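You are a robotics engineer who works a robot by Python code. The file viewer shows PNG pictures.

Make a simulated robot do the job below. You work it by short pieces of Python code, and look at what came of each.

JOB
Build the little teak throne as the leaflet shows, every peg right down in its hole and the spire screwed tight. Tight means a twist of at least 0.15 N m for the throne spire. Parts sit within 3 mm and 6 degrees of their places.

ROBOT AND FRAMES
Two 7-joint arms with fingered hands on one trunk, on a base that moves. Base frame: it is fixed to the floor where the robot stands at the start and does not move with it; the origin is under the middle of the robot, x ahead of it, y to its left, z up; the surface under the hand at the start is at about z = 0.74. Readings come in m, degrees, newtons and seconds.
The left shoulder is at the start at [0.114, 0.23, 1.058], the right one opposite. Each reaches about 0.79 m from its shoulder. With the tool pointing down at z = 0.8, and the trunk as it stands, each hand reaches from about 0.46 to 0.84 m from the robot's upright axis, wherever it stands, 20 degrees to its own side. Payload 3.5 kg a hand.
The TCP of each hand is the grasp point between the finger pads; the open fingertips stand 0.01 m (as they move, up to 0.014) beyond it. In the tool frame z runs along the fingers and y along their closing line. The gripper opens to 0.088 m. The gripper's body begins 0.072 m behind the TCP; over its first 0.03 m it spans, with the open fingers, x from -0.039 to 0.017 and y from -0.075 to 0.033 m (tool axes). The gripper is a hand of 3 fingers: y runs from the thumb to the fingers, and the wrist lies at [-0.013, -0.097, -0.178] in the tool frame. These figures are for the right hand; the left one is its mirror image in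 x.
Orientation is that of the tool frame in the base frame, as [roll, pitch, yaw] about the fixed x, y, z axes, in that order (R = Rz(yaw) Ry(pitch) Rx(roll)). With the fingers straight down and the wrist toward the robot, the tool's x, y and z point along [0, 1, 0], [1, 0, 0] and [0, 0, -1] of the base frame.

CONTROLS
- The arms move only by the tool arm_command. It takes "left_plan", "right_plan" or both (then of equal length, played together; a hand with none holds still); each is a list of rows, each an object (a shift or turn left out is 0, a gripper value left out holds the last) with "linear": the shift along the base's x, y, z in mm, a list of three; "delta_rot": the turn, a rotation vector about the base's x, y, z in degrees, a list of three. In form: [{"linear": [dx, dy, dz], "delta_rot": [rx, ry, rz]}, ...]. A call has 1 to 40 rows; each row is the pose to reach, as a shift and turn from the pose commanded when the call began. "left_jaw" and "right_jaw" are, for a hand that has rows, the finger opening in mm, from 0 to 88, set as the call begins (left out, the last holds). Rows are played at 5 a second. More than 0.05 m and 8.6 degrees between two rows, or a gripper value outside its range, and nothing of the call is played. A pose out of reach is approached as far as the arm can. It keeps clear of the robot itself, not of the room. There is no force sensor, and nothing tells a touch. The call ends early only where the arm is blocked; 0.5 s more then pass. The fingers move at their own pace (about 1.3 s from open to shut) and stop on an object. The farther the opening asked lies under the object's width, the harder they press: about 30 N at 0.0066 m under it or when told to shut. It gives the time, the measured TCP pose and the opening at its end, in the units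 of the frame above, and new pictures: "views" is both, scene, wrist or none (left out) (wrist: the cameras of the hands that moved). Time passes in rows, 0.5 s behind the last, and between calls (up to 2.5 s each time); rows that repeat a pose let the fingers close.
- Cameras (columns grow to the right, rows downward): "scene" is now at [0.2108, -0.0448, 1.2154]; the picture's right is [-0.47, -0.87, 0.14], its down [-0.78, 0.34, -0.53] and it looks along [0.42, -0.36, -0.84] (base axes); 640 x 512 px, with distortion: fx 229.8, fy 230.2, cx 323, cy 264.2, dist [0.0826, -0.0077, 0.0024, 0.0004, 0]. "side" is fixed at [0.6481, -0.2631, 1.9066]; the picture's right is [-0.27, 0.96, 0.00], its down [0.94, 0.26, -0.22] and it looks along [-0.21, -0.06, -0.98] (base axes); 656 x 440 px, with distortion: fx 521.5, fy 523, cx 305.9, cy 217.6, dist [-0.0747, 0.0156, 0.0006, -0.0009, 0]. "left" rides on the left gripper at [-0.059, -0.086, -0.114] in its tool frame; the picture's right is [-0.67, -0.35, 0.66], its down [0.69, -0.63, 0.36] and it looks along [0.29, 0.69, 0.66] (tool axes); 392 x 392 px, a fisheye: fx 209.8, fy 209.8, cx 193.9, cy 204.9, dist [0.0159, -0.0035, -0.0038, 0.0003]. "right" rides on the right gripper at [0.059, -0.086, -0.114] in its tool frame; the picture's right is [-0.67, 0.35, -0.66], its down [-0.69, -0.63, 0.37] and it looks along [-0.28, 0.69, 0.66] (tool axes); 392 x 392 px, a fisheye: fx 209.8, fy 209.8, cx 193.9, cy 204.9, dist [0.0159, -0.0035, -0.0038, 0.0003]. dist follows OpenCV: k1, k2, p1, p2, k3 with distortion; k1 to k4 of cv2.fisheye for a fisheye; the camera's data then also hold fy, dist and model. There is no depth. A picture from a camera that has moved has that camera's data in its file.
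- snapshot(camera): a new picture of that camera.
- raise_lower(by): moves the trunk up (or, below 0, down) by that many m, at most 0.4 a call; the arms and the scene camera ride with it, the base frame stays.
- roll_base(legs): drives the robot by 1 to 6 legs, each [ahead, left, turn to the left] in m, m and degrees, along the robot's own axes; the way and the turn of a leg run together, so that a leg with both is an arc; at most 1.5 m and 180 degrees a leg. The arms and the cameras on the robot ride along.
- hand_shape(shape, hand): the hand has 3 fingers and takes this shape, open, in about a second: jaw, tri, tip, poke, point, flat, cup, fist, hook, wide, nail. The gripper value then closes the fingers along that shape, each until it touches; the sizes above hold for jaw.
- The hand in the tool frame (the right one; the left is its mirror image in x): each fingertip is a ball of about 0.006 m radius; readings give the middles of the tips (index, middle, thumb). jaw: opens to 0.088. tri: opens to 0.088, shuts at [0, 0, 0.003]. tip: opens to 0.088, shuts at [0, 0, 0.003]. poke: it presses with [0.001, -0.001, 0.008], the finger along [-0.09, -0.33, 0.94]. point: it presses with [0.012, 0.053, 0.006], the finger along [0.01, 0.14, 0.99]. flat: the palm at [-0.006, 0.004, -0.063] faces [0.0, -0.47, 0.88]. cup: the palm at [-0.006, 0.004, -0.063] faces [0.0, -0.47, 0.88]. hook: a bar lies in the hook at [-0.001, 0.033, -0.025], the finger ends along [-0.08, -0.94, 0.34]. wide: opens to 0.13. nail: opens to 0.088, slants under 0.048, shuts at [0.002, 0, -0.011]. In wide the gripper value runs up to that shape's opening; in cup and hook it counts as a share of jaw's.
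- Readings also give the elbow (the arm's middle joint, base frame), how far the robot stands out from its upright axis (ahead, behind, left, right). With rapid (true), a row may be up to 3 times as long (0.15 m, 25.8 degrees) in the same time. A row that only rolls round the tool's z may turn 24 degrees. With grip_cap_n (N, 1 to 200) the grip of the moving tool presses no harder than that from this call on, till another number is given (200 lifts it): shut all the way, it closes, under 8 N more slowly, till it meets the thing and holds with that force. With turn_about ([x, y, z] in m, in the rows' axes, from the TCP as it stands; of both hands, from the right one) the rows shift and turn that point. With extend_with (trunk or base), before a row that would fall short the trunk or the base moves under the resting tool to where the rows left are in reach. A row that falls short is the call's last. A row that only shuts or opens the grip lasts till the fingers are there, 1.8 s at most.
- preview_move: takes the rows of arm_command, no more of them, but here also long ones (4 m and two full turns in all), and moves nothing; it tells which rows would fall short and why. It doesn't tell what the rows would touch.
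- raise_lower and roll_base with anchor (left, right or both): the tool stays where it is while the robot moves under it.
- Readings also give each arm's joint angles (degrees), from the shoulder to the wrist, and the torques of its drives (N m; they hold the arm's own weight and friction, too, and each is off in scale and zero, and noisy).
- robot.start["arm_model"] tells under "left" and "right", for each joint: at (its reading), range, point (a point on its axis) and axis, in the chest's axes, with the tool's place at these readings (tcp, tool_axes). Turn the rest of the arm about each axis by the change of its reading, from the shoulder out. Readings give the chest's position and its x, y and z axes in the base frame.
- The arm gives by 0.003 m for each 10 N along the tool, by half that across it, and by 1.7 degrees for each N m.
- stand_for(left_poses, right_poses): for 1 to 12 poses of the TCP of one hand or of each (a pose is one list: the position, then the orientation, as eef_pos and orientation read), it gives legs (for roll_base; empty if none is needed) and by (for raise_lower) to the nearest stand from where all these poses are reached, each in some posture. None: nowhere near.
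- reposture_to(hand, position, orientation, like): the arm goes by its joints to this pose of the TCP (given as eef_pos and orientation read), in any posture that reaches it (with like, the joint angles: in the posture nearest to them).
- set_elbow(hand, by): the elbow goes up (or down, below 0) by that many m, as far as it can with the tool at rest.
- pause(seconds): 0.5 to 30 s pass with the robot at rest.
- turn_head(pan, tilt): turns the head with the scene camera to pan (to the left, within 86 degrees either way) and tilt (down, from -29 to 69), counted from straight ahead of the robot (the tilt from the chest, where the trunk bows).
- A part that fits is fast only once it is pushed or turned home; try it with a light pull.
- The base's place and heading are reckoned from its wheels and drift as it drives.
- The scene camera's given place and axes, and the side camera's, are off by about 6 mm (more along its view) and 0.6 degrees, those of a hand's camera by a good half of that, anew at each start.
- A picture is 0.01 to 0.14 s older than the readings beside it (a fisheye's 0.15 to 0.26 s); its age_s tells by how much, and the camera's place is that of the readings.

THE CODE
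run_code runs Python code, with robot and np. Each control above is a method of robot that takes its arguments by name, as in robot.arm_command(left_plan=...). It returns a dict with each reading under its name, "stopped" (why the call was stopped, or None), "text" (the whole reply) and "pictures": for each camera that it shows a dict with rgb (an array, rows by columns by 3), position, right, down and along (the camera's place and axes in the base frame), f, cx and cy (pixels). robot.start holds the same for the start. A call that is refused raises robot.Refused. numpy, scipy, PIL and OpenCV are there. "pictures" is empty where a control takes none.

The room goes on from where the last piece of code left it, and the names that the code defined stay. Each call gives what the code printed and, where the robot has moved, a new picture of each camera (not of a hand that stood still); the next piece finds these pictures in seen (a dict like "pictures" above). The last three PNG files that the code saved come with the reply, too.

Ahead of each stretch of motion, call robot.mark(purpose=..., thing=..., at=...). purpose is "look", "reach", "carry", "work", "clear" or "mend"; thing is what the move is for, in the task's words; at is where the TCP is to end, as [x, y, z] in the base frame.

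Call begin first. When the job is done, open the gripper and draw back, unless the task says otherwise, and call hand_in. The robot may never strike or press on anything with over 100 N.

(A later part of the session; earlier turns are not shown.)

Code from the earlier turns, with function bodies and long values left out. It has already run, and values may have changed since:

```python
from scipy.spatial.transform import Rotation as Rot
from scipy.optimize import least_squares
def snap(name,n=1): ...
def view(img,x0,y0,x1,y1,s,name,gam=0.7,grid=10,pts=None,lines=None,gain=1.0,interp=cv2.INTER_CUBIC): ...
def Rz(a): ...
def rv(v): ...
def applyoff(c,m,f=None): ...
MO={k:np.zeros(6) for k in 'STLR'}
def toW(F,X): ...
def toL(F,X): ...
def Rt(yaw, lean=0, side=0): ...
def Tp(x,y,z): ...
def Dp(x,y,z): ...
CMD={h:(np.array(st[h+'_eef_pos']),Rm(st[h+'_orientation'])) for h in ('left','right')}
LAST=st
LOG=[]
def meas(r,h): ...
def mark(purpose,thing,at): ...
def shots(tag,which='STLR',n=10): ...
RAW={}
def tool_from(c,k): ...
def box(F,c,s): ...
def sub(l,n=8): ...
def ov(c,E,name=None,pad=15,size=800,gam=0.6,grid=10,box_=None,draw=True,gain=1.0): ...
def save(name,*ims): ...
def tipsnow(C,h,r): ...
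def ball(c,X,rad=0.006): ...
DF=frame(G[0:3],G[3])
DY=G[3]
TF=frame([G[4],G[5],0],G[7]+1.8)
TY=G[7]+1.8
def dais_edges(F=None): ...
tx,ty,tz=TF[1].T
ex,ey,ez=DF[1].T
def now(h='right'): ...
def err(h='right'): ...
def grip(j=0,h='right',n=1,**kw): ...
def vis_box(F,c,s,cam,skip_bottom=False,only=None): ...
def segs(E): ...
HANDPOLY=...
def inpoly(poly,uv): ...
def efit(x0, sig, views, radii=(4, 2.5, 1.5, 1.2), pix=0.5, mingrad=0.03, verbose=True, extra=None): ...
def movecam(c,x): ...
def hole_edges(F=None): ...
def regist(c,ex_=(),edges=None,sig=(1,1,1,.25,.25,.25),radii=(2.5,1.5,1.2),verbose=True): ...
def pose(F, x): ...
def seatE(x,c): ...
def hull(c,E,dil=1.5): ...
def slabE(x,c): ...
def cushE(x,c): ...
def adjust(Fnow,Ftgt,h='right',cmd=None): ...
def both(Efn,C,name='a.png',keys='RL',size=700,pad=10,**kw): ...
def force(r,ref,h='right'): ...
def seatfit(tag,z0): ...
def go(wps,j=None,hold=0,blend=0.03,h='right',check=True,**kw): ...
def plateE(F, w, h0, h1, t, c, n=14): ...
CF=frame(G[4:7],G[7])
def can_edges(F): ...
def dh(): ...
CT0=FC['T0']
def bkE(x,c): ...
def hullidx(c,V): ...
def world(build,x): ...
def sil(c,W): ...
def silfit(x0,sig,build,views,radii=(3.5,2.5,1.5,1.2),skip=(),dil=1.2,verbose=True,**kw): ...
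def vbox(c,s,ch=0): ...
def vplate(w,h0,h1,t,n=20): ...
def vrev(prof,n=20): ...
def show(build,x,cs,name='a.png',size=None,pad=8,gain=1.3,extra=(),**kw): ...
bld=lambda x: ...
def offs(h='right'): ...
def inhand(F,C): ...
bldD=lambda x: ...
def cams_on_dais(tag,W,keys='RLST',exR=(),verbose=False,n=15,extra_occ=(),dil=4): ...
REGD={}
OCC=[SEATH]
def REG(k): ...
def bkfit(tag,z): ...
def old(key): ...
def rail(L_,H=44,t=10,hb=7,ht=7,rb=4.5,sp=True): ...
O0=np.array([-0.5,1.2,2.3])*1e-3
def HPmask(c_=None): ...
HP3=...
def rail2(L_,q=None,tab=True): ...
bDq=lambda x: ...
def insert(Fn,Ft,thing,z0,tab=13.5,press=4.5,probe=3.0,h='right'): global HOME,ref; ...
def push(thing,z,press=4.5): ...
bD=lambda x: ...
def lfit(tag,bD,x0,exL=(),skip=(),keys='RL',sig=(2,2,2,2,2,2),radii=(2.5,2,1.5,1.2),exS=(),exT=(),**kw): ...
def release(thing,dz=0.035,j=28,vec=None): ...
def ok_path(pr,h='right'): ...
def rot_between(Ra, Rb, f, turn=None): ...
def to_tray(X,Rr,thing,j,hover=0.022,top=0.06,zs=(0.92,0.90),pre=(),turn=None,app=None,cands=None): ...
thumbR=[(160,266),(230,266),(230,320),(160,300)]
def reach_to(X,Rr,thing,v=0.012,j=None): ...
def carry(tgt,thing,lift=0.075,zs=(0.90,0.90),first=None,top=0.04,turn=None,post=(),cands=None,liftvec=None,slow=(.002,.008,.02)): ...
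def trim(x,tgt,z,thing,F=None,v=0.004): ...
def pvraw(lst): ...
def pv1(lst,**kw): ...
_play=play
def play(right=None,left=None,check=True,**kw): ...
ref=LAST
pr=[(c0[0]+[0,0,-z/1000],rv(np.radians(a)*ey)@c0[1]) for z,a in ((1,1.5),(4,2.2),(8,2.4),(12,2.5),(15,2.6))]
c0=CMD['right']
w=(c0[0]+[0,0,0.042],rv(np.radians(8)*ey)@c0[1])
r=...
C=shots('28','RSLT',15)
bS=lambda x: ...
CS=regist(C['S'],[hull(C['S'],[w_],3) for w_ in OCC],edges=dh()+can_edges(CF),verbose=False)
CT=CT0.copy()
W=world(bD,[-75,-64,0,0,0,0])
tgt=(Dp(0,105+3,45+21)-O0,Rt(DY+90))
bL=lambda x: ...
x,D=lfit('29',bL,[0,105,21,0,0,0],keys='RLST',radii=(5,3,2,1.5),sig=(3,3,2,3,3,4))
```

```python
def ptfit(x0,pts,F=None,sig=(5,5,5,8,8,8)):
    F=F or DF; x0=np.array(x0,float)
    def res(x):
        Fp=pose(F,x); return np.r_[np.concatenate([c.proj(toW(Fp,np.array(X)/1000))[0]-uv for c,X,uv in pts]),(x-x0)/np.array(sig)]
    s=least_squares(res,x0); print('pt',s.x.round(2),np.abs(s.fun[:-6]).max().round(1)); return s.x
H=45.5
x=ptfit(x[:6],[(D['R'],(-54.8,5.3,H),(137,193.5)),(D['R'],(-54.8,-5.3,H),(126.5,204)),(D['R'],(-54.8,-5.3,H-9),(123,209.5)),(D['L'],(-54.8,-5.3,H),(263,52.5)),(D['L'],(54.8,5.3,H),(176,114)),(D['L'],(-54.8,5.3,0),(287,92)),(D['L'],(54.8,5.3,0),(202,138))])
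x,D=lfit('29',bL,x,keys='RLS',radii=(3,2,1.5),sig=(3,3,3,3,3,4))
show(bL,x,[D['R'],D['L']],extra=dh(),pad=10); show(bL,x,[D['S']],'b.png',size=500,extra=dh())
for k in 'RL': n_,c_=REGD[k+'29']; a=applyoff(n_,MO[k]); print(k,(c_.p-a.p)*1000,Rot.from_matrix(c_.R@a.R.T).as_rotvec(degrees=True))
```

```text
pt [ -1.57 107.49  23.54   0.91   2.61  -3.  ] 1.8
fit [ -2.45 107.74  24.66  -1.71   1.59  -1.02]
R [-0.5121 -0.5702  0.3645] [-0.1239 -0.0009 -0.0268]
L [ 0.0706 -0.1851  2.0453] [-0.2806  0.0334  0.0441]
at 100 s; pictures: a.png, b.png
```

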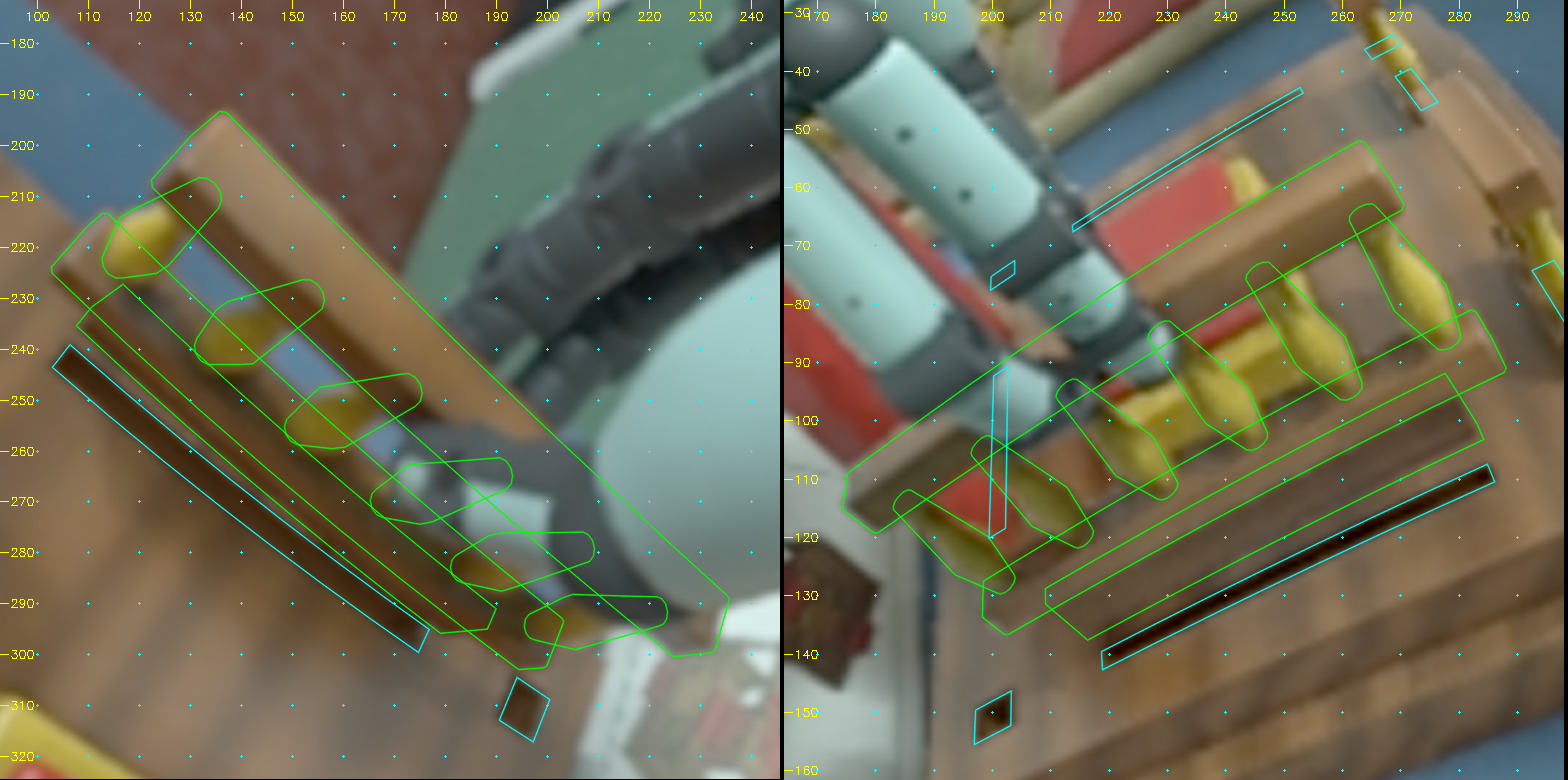

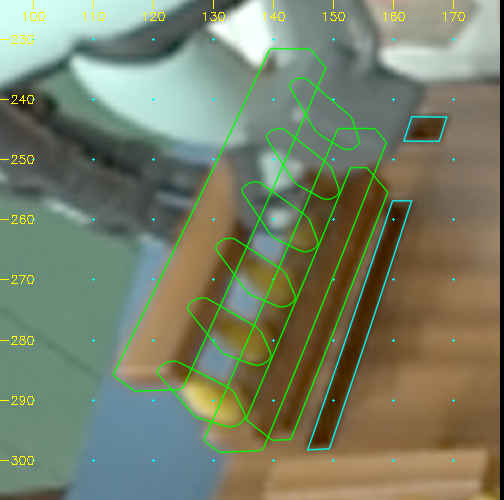

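```python
T_=[0,105,0,0,0,0]
trim(x,T_,17,'long rail')
x,D=lfit('30',bL,[0,105,17,0,0,0],keys='RLS',radii=(3,2,1.5,1.2))
show(bL,x,[D['R'],D['L']],extra=dh(),pad=8,size=600)
def close_enough(x,T_,lim=1.8,al=2.): return np.abs(np.array(x[:2])-T_[:2]).max()<lim and np.abs(np.array(x[3:6])-T_[3:]).max()<al
if close_enough(x,T_):
    ok=insert(pose(DF,x),pose(DF,T_),'long rail',x[2])
    x,D=lfit('31',bL,[0,105,0 if ok else 13,0,0,0],keys='RLS',skip=[8])
    show(bL,x,[D['R'],D['L']],'b.png',pad=8,size=600)
```

```text
t=101.8 right pos [0.5392 0.0864 0.8406] err [-1.5  2.9  4. ] rot [-0.03 -0.09  0.23] w 7.4 tq [14.44, 4.65, 6.2, -0.84, -0.09, 0.4, -0.01] stop None
fit [  1.78 106.34  15.49   2.66   0.26  -0.87]
at 102 s; pictures: scene, right, side, a.png
```

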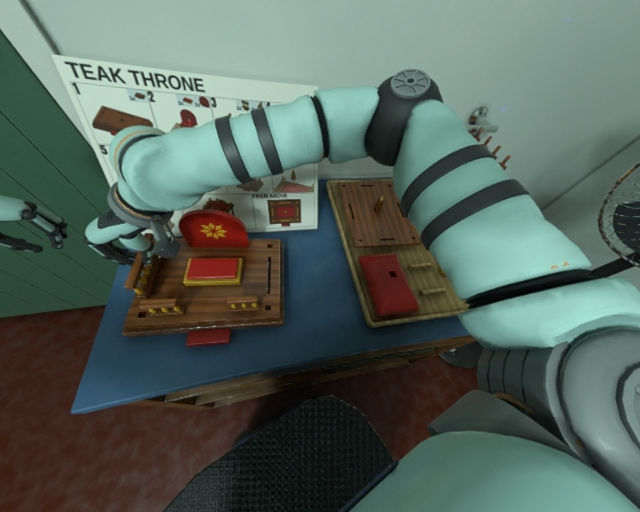

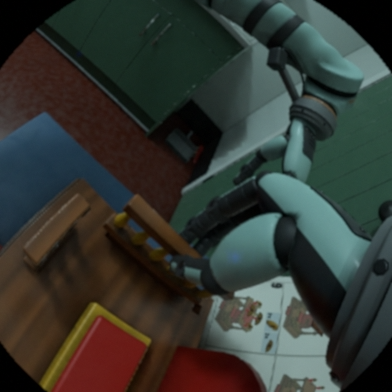

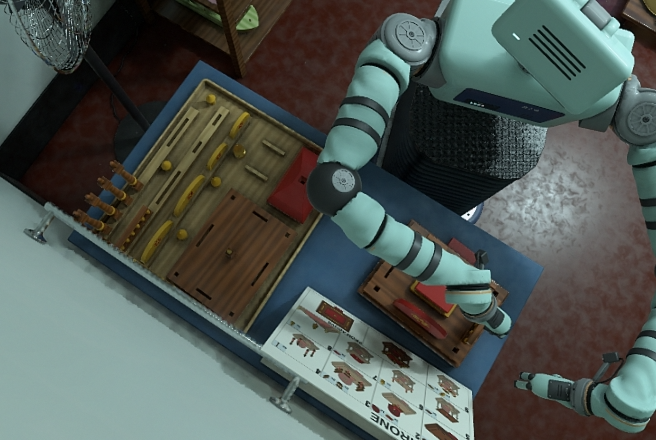

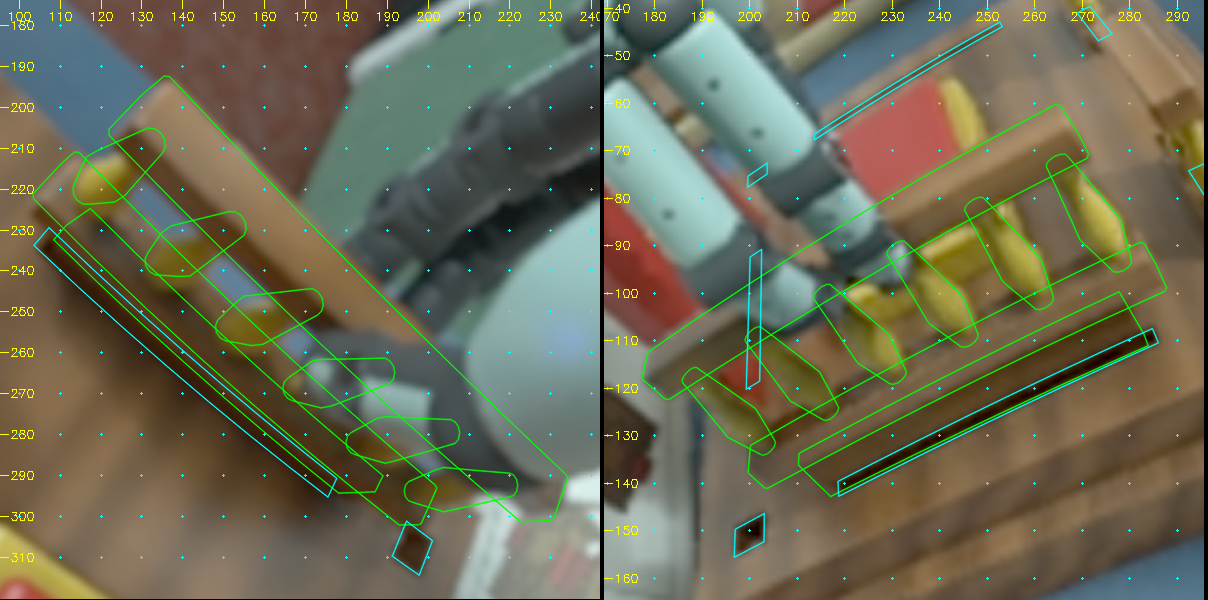

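```python
for k in 'RLS': n_,c_=REGD[k+'30']; a=applyoff(n_,MO[k]); print(k,(c_.p-a.p)*1000,Rot.from_matrix(c_.R@a.R.T).as_rotvec(degrees=True))
cR=snap('right',40); cL=snap('left',40); D['R'].img=cR.img; D['L'].img=cL.img
a=ov(D['R'],[],box_=(60,185,215,340),size=780,gain=2.4,gam=.7); b=ov(D['L'],[],box_=(185,60,305,180),size=780,gain=1.6,gam=.7); save('a.png',a,b)
E=[(e,(0,255,255)) for e in dais_edges()]+sil(D['R'],OCC)
ov(D['R'],E,'b.png',box_=(0,170,260,392),size=900,gain=1.8,grid=20);
```

```text
R [0.3996 0.8816 0.4956] [ 0.2102 -0.0698 -0.0641]
L [-0.0013  0.0078  1.7138] [-0.3116  0.056  -0.0146]
S [-0.4808  0.4241 -0.0718] [-0.0116 -0.0382 -0.0221]
at 102 s; pictures: a.png, b.png
```

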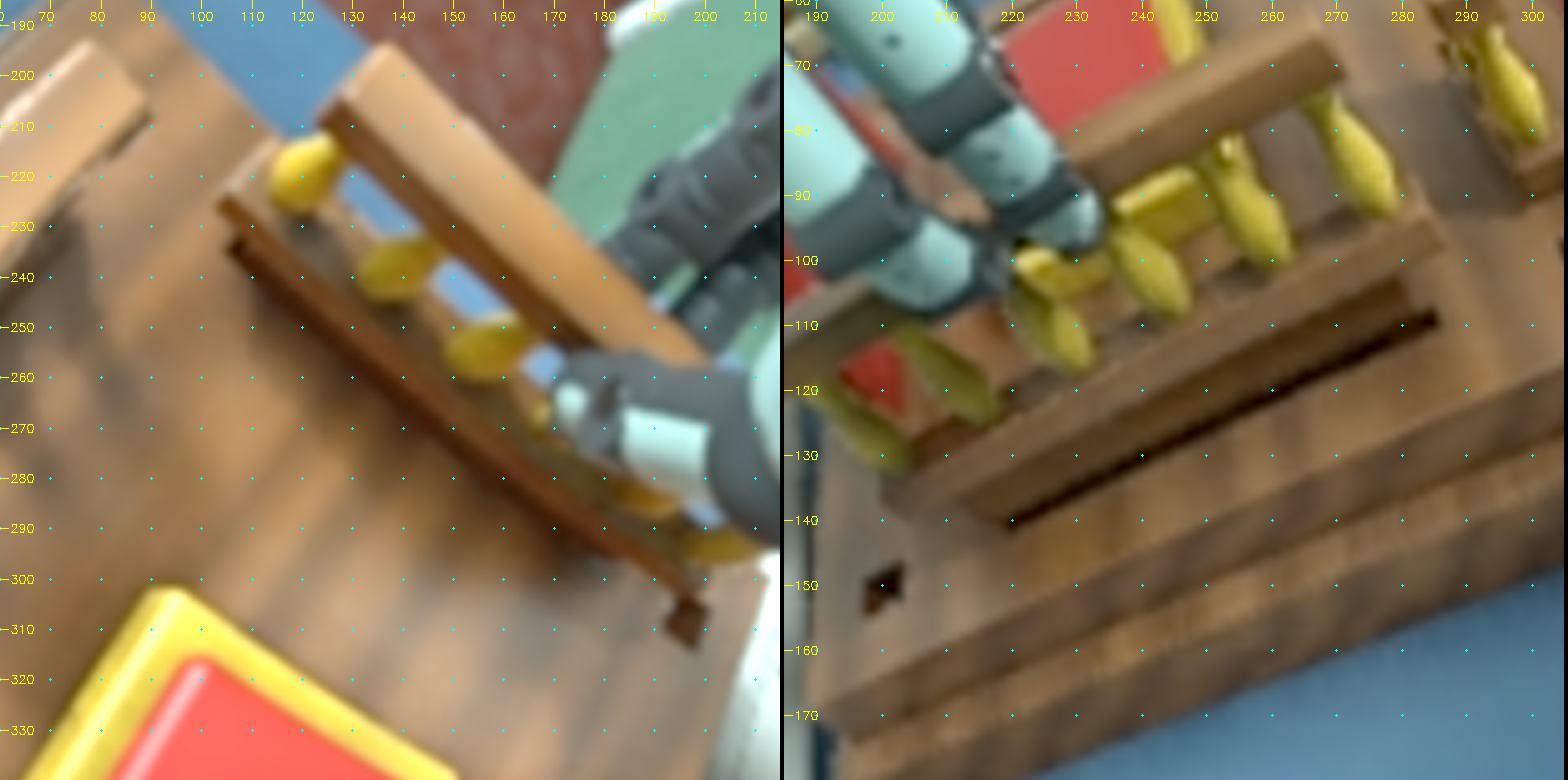

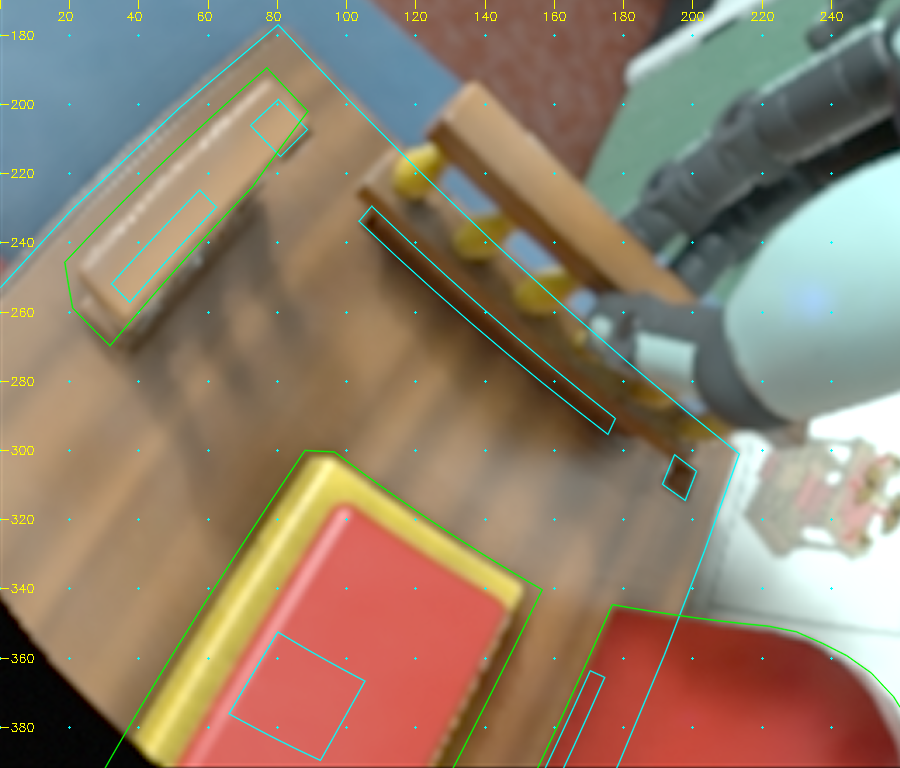

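```python
def topar(Fp,F=None):
    F=F or DF; return np.r_[toL(F,Fp[0])*1000,Rot.from_matrix(F[1].T@Fp[1]).as_rotvec(degrees=True)]
def predict(x,c0,c1,F=None):
    Fp=pose(F or DF,x); dR=c1.R@c0.R.T; return topar((c1.p+dR@(Fp[0]-c0.p),dR@Fp[1]),F)
def lfit(tag,bD,x0,prev=None,exL=(),skip=(),keys='RL',sig=(2,2,2,2,2,2),radii=(2.5,2,1.5,1.2),exS=(),exT=(),exR=None,occn=2,mingrad=.012,F=None,n=20,**kw):
    D=cams_on_dais(tag,world(bD,x0)[:occn],keys=keys,dil=6,n=n)
    if prev is not None: x0=np.r_[predict(prev[0][:6],prev[1]['R'],D['R'],F),x0[6:]]; print('pred',x0.round(2))
    p,Rr=tool_from(RAW['R'+tag],'R'); tp=np.array(LAST['right_fingertips'])
    fing=[p+np.vstack([t_+vrev([(.0075,.007),(.009,-.01)],8),t_+vrev([(.012,-.04)],8)+[0,np.sign(t_[1])*.018,0]])@Rr.T for t_ in tp]
    vs=[]
    for k in keys:
        e=[hull(D[k],[f_],1.) for f_ in fing]+{'R':[HP3] if exR is None else list(exR),'L':list(exL),'S':list(exS),'T':list(exT)}[k]; vs.append((D[k],e))
    x=silfit(x0,sig,bD,vs,radii=radii,mingrad=mingrad,skip=skip,**kw); return x,D
x29=np.array([-2.45,107.74,24.66,-1.71,1.59,-1.02]); D29={'R':REGD['R29'][1]}
x,D=lfit('30',bL,[0,105,17,0,0,0],prev=(x29,D29),keys='RLS',radii=(1.5,1.2,1.))
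show(bL,x,[D['R'],D['L']],extra=dh(),pad=6,size=780)
```

```text
pred [  1.91 104.86  16.48   0.18  -0.12   0.28]
fit [  1.53 105.28  16.68   1.14   0.12  -0.25]
at 102 s; pictures: a.png
```

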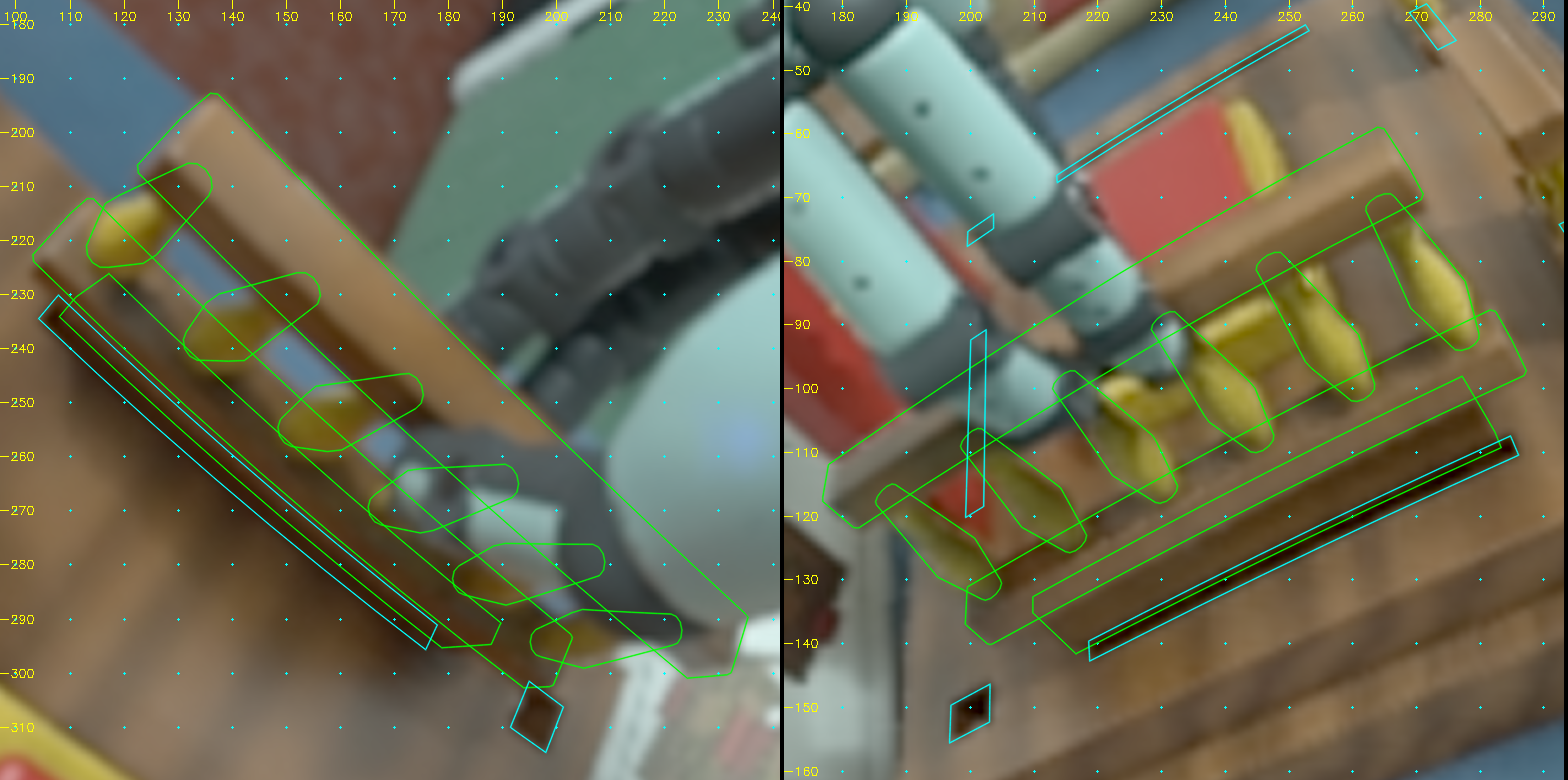

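```python
x=np.array([1.7,105.0,16.6,0.5,0,0.0]); Dprev=D
ok=insert(pose(DF,x),pose(DF,T_),'long rail',x[2])
x,D=lfit('31',bL,[0,105,0 if ok else 13,0,0,0],prev=(x,Dprev),keys='RLS',skip=[8],radii=(2,1.5,1.2))
show(bL,x,[D['R'],D['L']],'b.png',pad=8,size=600)
```

```text
t=103.0 right pos [0.5367 0.0867 0.8373] err [-2.6  2.2  6.8] rot [-0.04 -0.09  0.21] w 7.6 tq [10.48, 3.26, 3.23, -0.03, 0.1, -0.2, -0.07] stop None
probe F [-0.64 -0.03 -7.92  0.05  0.04  0.07] dz 2.8
BLOCKED
pred [  0.33 103.76  13.86  -0.29  -0.26  -0.07]
fit [ -0.48 103.73  13.58  -0.82   1.32   2.58]
at 103 s; pictures: scene, side, b.png
```

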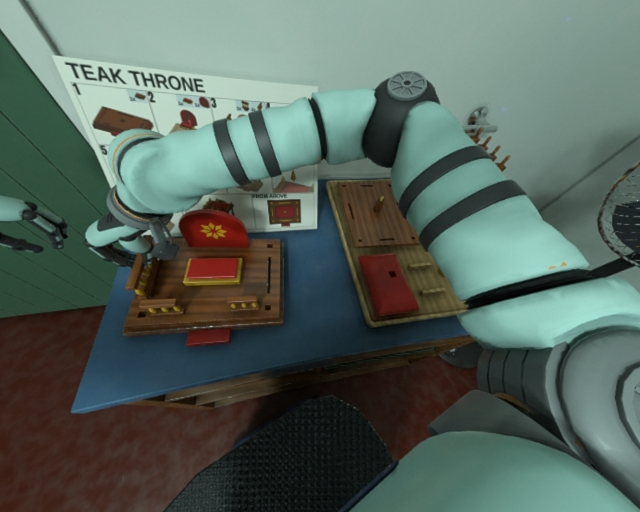

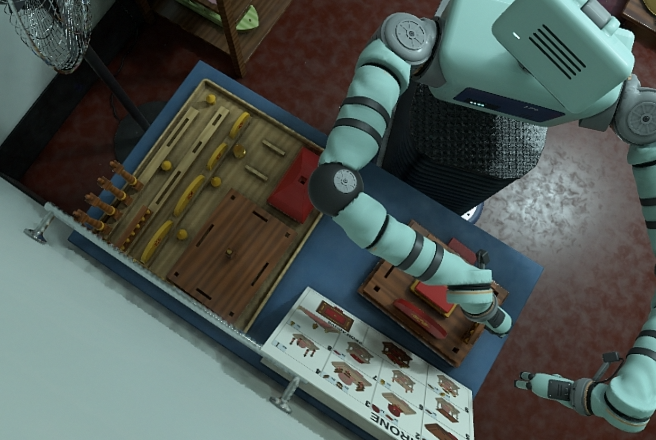

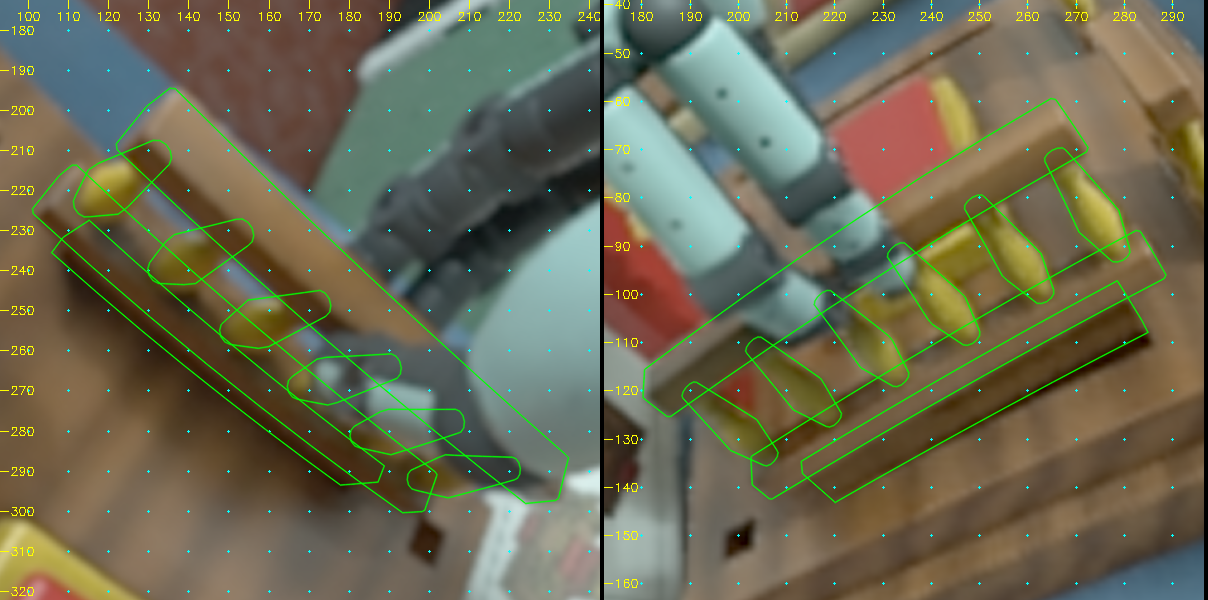

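```python
Fn=pose(DF,x); xb_=x.copy(); Dprev=D
def sw(f,dz): 
    t=x+f*(np.array([0,105,x[2],0,x[4],0])-x); t[2]+=dz; return adjust(Fn,pose(DF,t))
pr=[sw(0,2.2),sw(.6,2.2),sw(1.1,2.0),sw(1.2,1.2),sw(1.2,-0.3)]
mark('mend','long rail',pr[-1][0]); r=play(right=pr); print(force(r,ref))
x,D=lfit('32',bL,[0,105,11,0,0,0],prev=(xb_,Dprev),keys='RLS',skip=[8],radii=(2,1.5,1.2))
show(bL,x,[D['R'],D['L']],'b.png',pad=8,size=600)
```

```text
t=104.5 right pos [0.5398 0.0866 0.8317] err [-0.3  1.5  1.5] rot [-0.09 -0.08  0.35] w 7.6 tq [14.12, 4.78, 6.23, -0.87, -0.25, 0.41, 0.01] stop None
[-0.06  0.08 -0.56  0.11 -0.2  -0.12]
pred [  1.33 105.54   7.46   0.01   1.4   -0.49]
fit [  0.04 104.17   8.48  -0.11   1.83  -0.77]
at 104 s; pictures: scene, right, side, b.png
```

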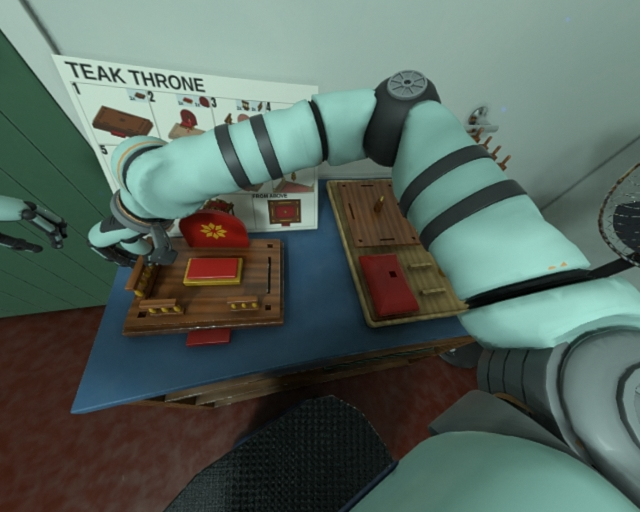

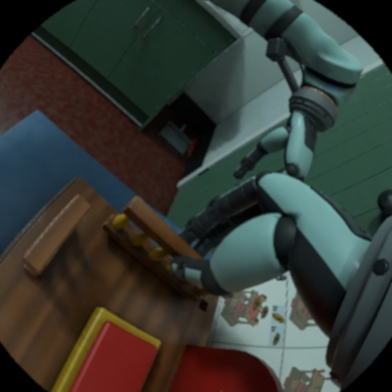

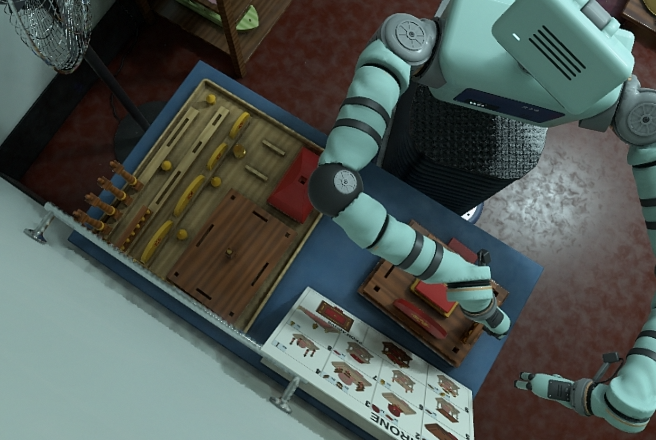

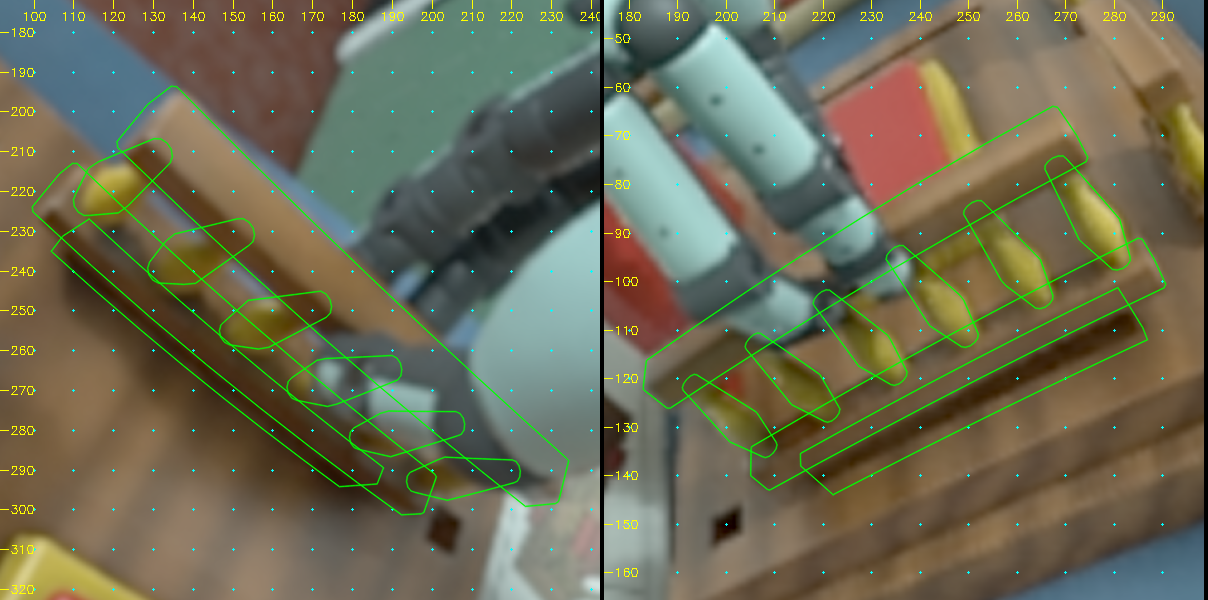

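```python
HOME=adjust(pose(DF,[0.3,105,8.3,0,1.6,0]),pose(DF,[0,105,0,0,0,0])); Dprev=D; xb_=x.copy()
push('long rail',8.3,5)
x,D=lfit('33',bL,[0,105,0,0,0,0],keys='RLS',skip=[8],radii=(2,1.5,1.2))
show(bL,[0,105,0,0,0,0],[D['R'],D['L']],'b.png',pad=8,size=700)
```

```text
t=105.6 right pos [0.5368 0.0859 0.8224] err [-2.   0.2  5.5] rot [ 0.4  -0.31 -0.12] w 7.7 tq [10.55, 2.34, 3.38, 0.03, 0.17, -0.07, -0.04] stop None
press F [-0.49  2.38 -8.63 -0.21 -0.05 -0.07]
fit [ -0.26 104.12  -0.19   0.89  -0.28  -0.49]
at 106 s; pictures: scene, right, side, b.png
```

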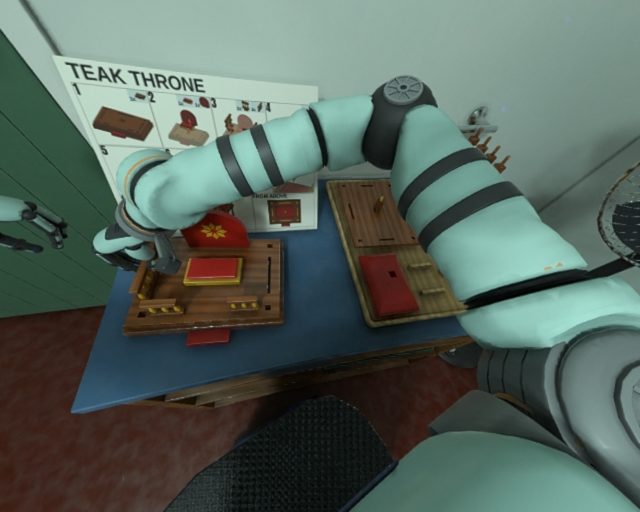

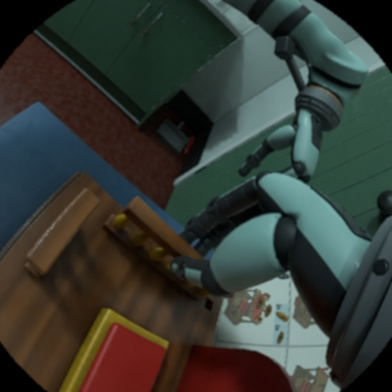

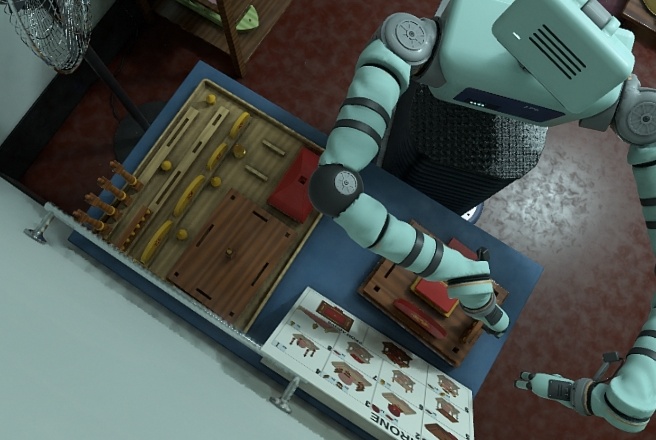

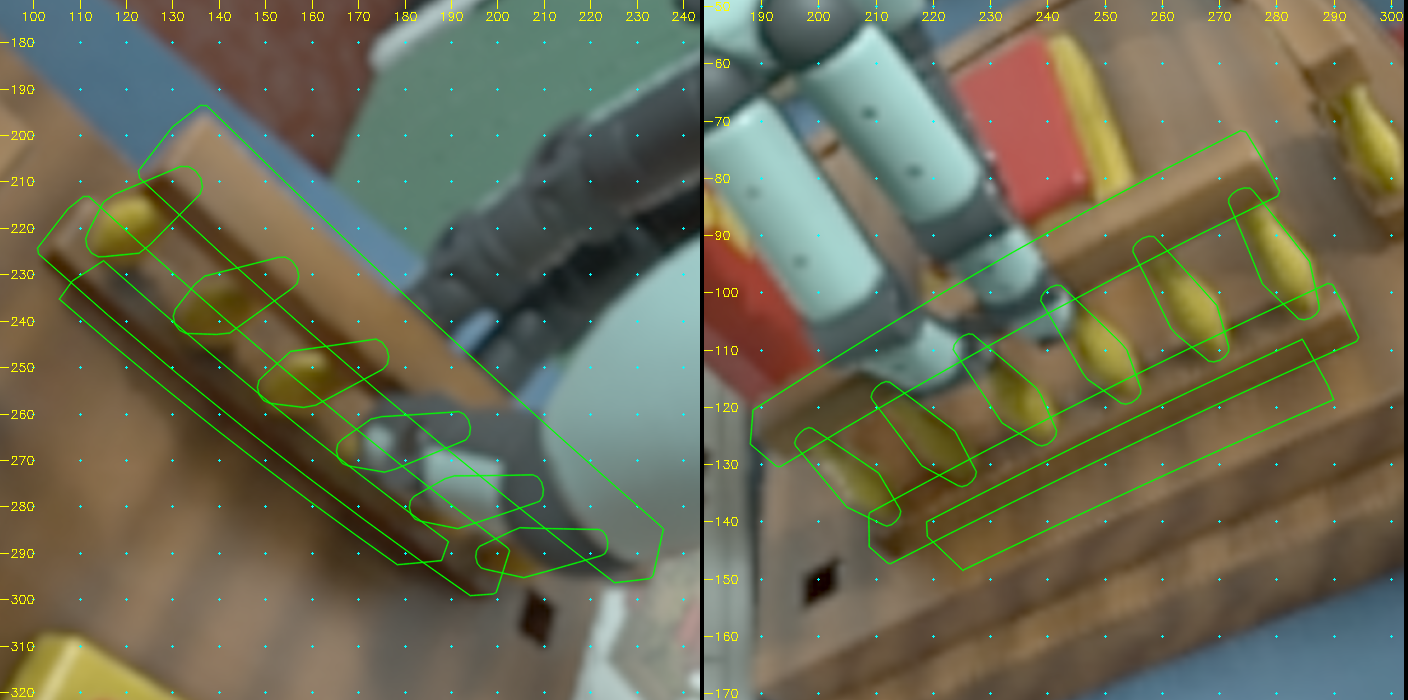

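```python
release('long rail',0.045)
OCC.append(toW(pose(DF,[0,105,0,0,0,0]),vbox((0,0,23),(110,11,46))/1000))
RL1=Rt(TY-90,0,12)
r=to_tray(Tp(50,-215.0,807),RL1,'long rail',26,zs=(0.93,0.91),turn=TY-90-(DY+90),pre=[(Dp(-8,0,135),Rt(DY+70))],app=-RL1[:,2],cands=[((.48,-.25),(.49,-.50),.4,.85),((.48,-.25),(.49,-.50),.3,.75)])
C=shots('34','RST',15)
x=silfit([74,-211,762.6,0,0,0],[2,2,.7,.7,.2,.7],bS,[(C['R'],[thumbR,HANDPOLY])],radii=(4,2.5,1.5),mingrad=.015)
save('a.png',ov(C['R'],sil(C['R'],world(bS,x)),size=700,gain=1.6),view(C['T'].img,60,150,200,290,5,None)); print(toL(TF,now()[0])*1000,offs()*1000)
```

```text
t=108.1 right pos [0.5346 0.0887 0.8646] err [-4.2  3.   2.7] rot [ 0.08 -0.05 -0.25] w 27.1 tq [14.68, 3.81, 6.26, -1.15, -0.11, 0.28, 0.02] stop None
t=114.7 right pos [ 0.5137 -0.6792  0.8286] err [-2.1  0.   2.4] rot [-0.   -0.   -0.14] w 26.3 tq [8.77, 3.06, 4.63, -2.57, -0.4, -0.13, 0.0] stop None
28 [106.2, 94.4, -118.2, 73.6, 96.5, -78.6, 143.5]
fit [  76.32 -211.32  763.08   -0.77    0.08    0.87]
[  44.7435 -216.9079  827.8683] [-1.8904 -0.2024  2.0149]
at 115 s; pictures: scene, right, side, a.png
```

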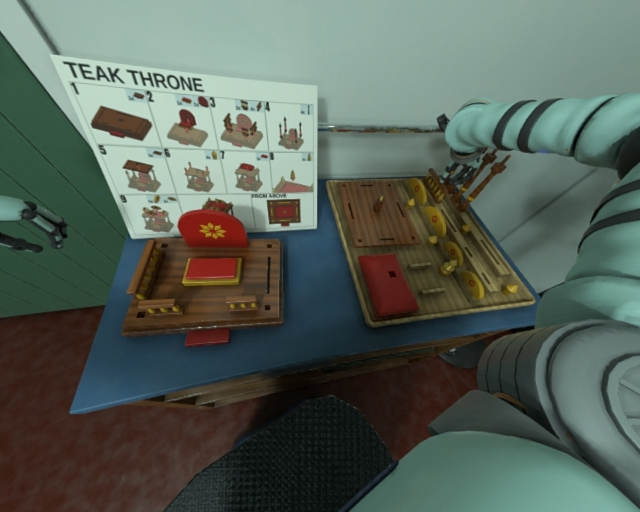

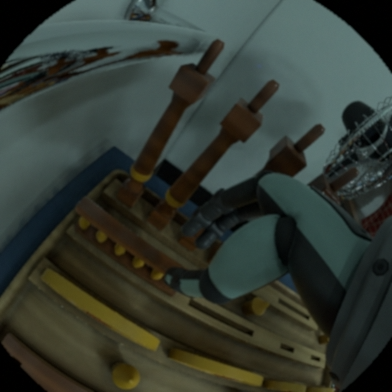

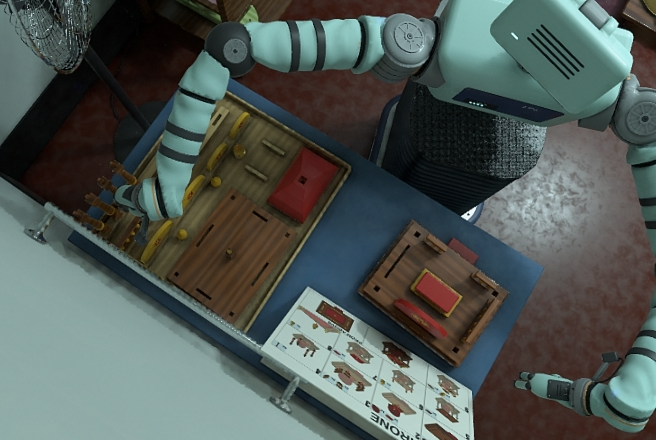

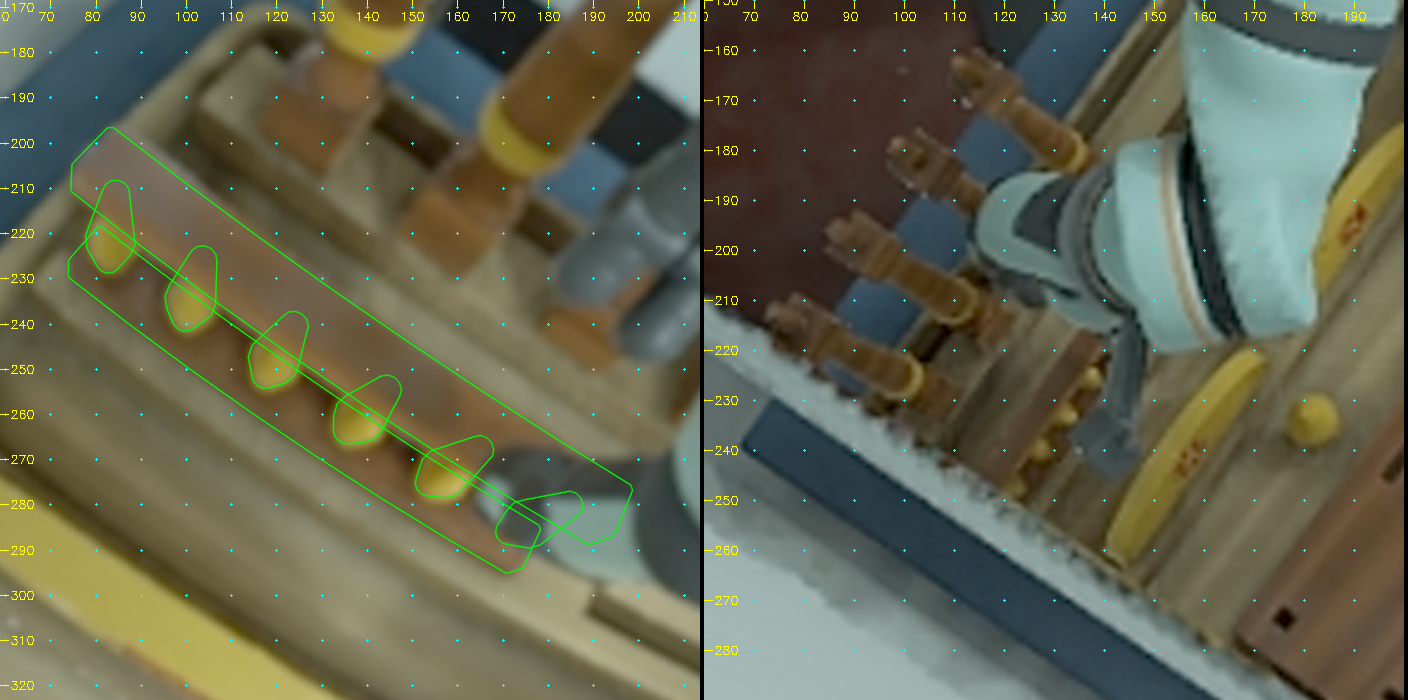

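```python
reach_to(Tp(55,-215.2,807),RL1,'long rail'); grip(0)
C=shots('35','R',15)
xg=silfit(x,[2,1.5,1,2,.5,1],bS,[(C['R'],[HP3])],radii=(3,2,1.5),mingrad=.015)
IH=inhand(pose(TF,xg),C); print(IH[0]*1000); Cg={'R':C['R']}
def tool_for(Ft,IH): Rr=Ft[1]@IH[1].T; return (Ft[0]-Rr@IH[0],Rr)
Rp=Rt(DY+90,0,12); tgt=(Dp(0,-105,22)-Rp@IH[0]-O0,Rp); print(toL(DF,tgt[0]))
carry(tgt,'long rail',turn=DY+90-(TY-90),zs=(0.895,0.91),liftvec=np.array([0,0,0.068])-tx*0.012,cands=[((.47,-.52),(.46,-.30),.25,.65),((.47,-.52),(.46,-.30),.35,.75)])
bL2=lambda x:(pose(DF,x),[p@Rz(180).T for p in rail2(109.6)])
x,D=lfit('36',bL,[0,-105,22,0,0,0],keys='RLST',radii=(4,3,2,1.5),sig=(3,3,2,3,3,4))
show(bL,x,[D['R'],D['L']],extra=dh(),pad=10); show(bL,x,[D['S'],D['T']],'b.png',extra=dh(),size=500)
```

```text
t=116.4 right pos [ 0.5232 -0.6801  0.8077] err [-2.3  1.5  2.9] rot [-0.   -0.   -0.04] w 26.3 tq [8.93, 4.15, 4.01, -2.53, -0.5, -0.04, 0.02] stop None
tcp tray [  53.5 -213.7  806.8]
t=117.7 right pos [ 0.5232 -0.6803  0.8076] err [-2.3  1.3  2.8] rot [-0.   -0.   -0.14] w 6.3 tq [9.63, 4.2, 4.08, -2.48, -0.4, -0.12, 0.01] stop None
tips [[4.6, 8.1, 3.8], [-9.2, 9.1, 2.0], [-0.4, -11.6, 2.0]]
fit [  74.67 -210.46  763.02   -1.11    0.27    0.23]
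[11.5955 -3.4321 46.9993]
[ 0.022  -0.1025  0.0633]
t=125.0 right pos [ 0.4778 -0.1128  0.8471] err [-1.   0.8  3.3] rot [-0.09  0.04 -0.06] w 4.9 tq [11.31, 2.64, 5.67, -1.2, 0.13, 0.38, 0.0] stop None
31 [113.5, 74.4, -103.1, 115.6, 133.5, -38.7, -9.0] [[5.3, 6.7, 4.0], [-10.5, 8.5, 3.1], [0.5, -11.9, 2.9]]
fit [   0.73 -105.12   20.88   -2.66   -2.72    1.05]
at 125 s; pictures: scene, right, side, a.png, b.png
```

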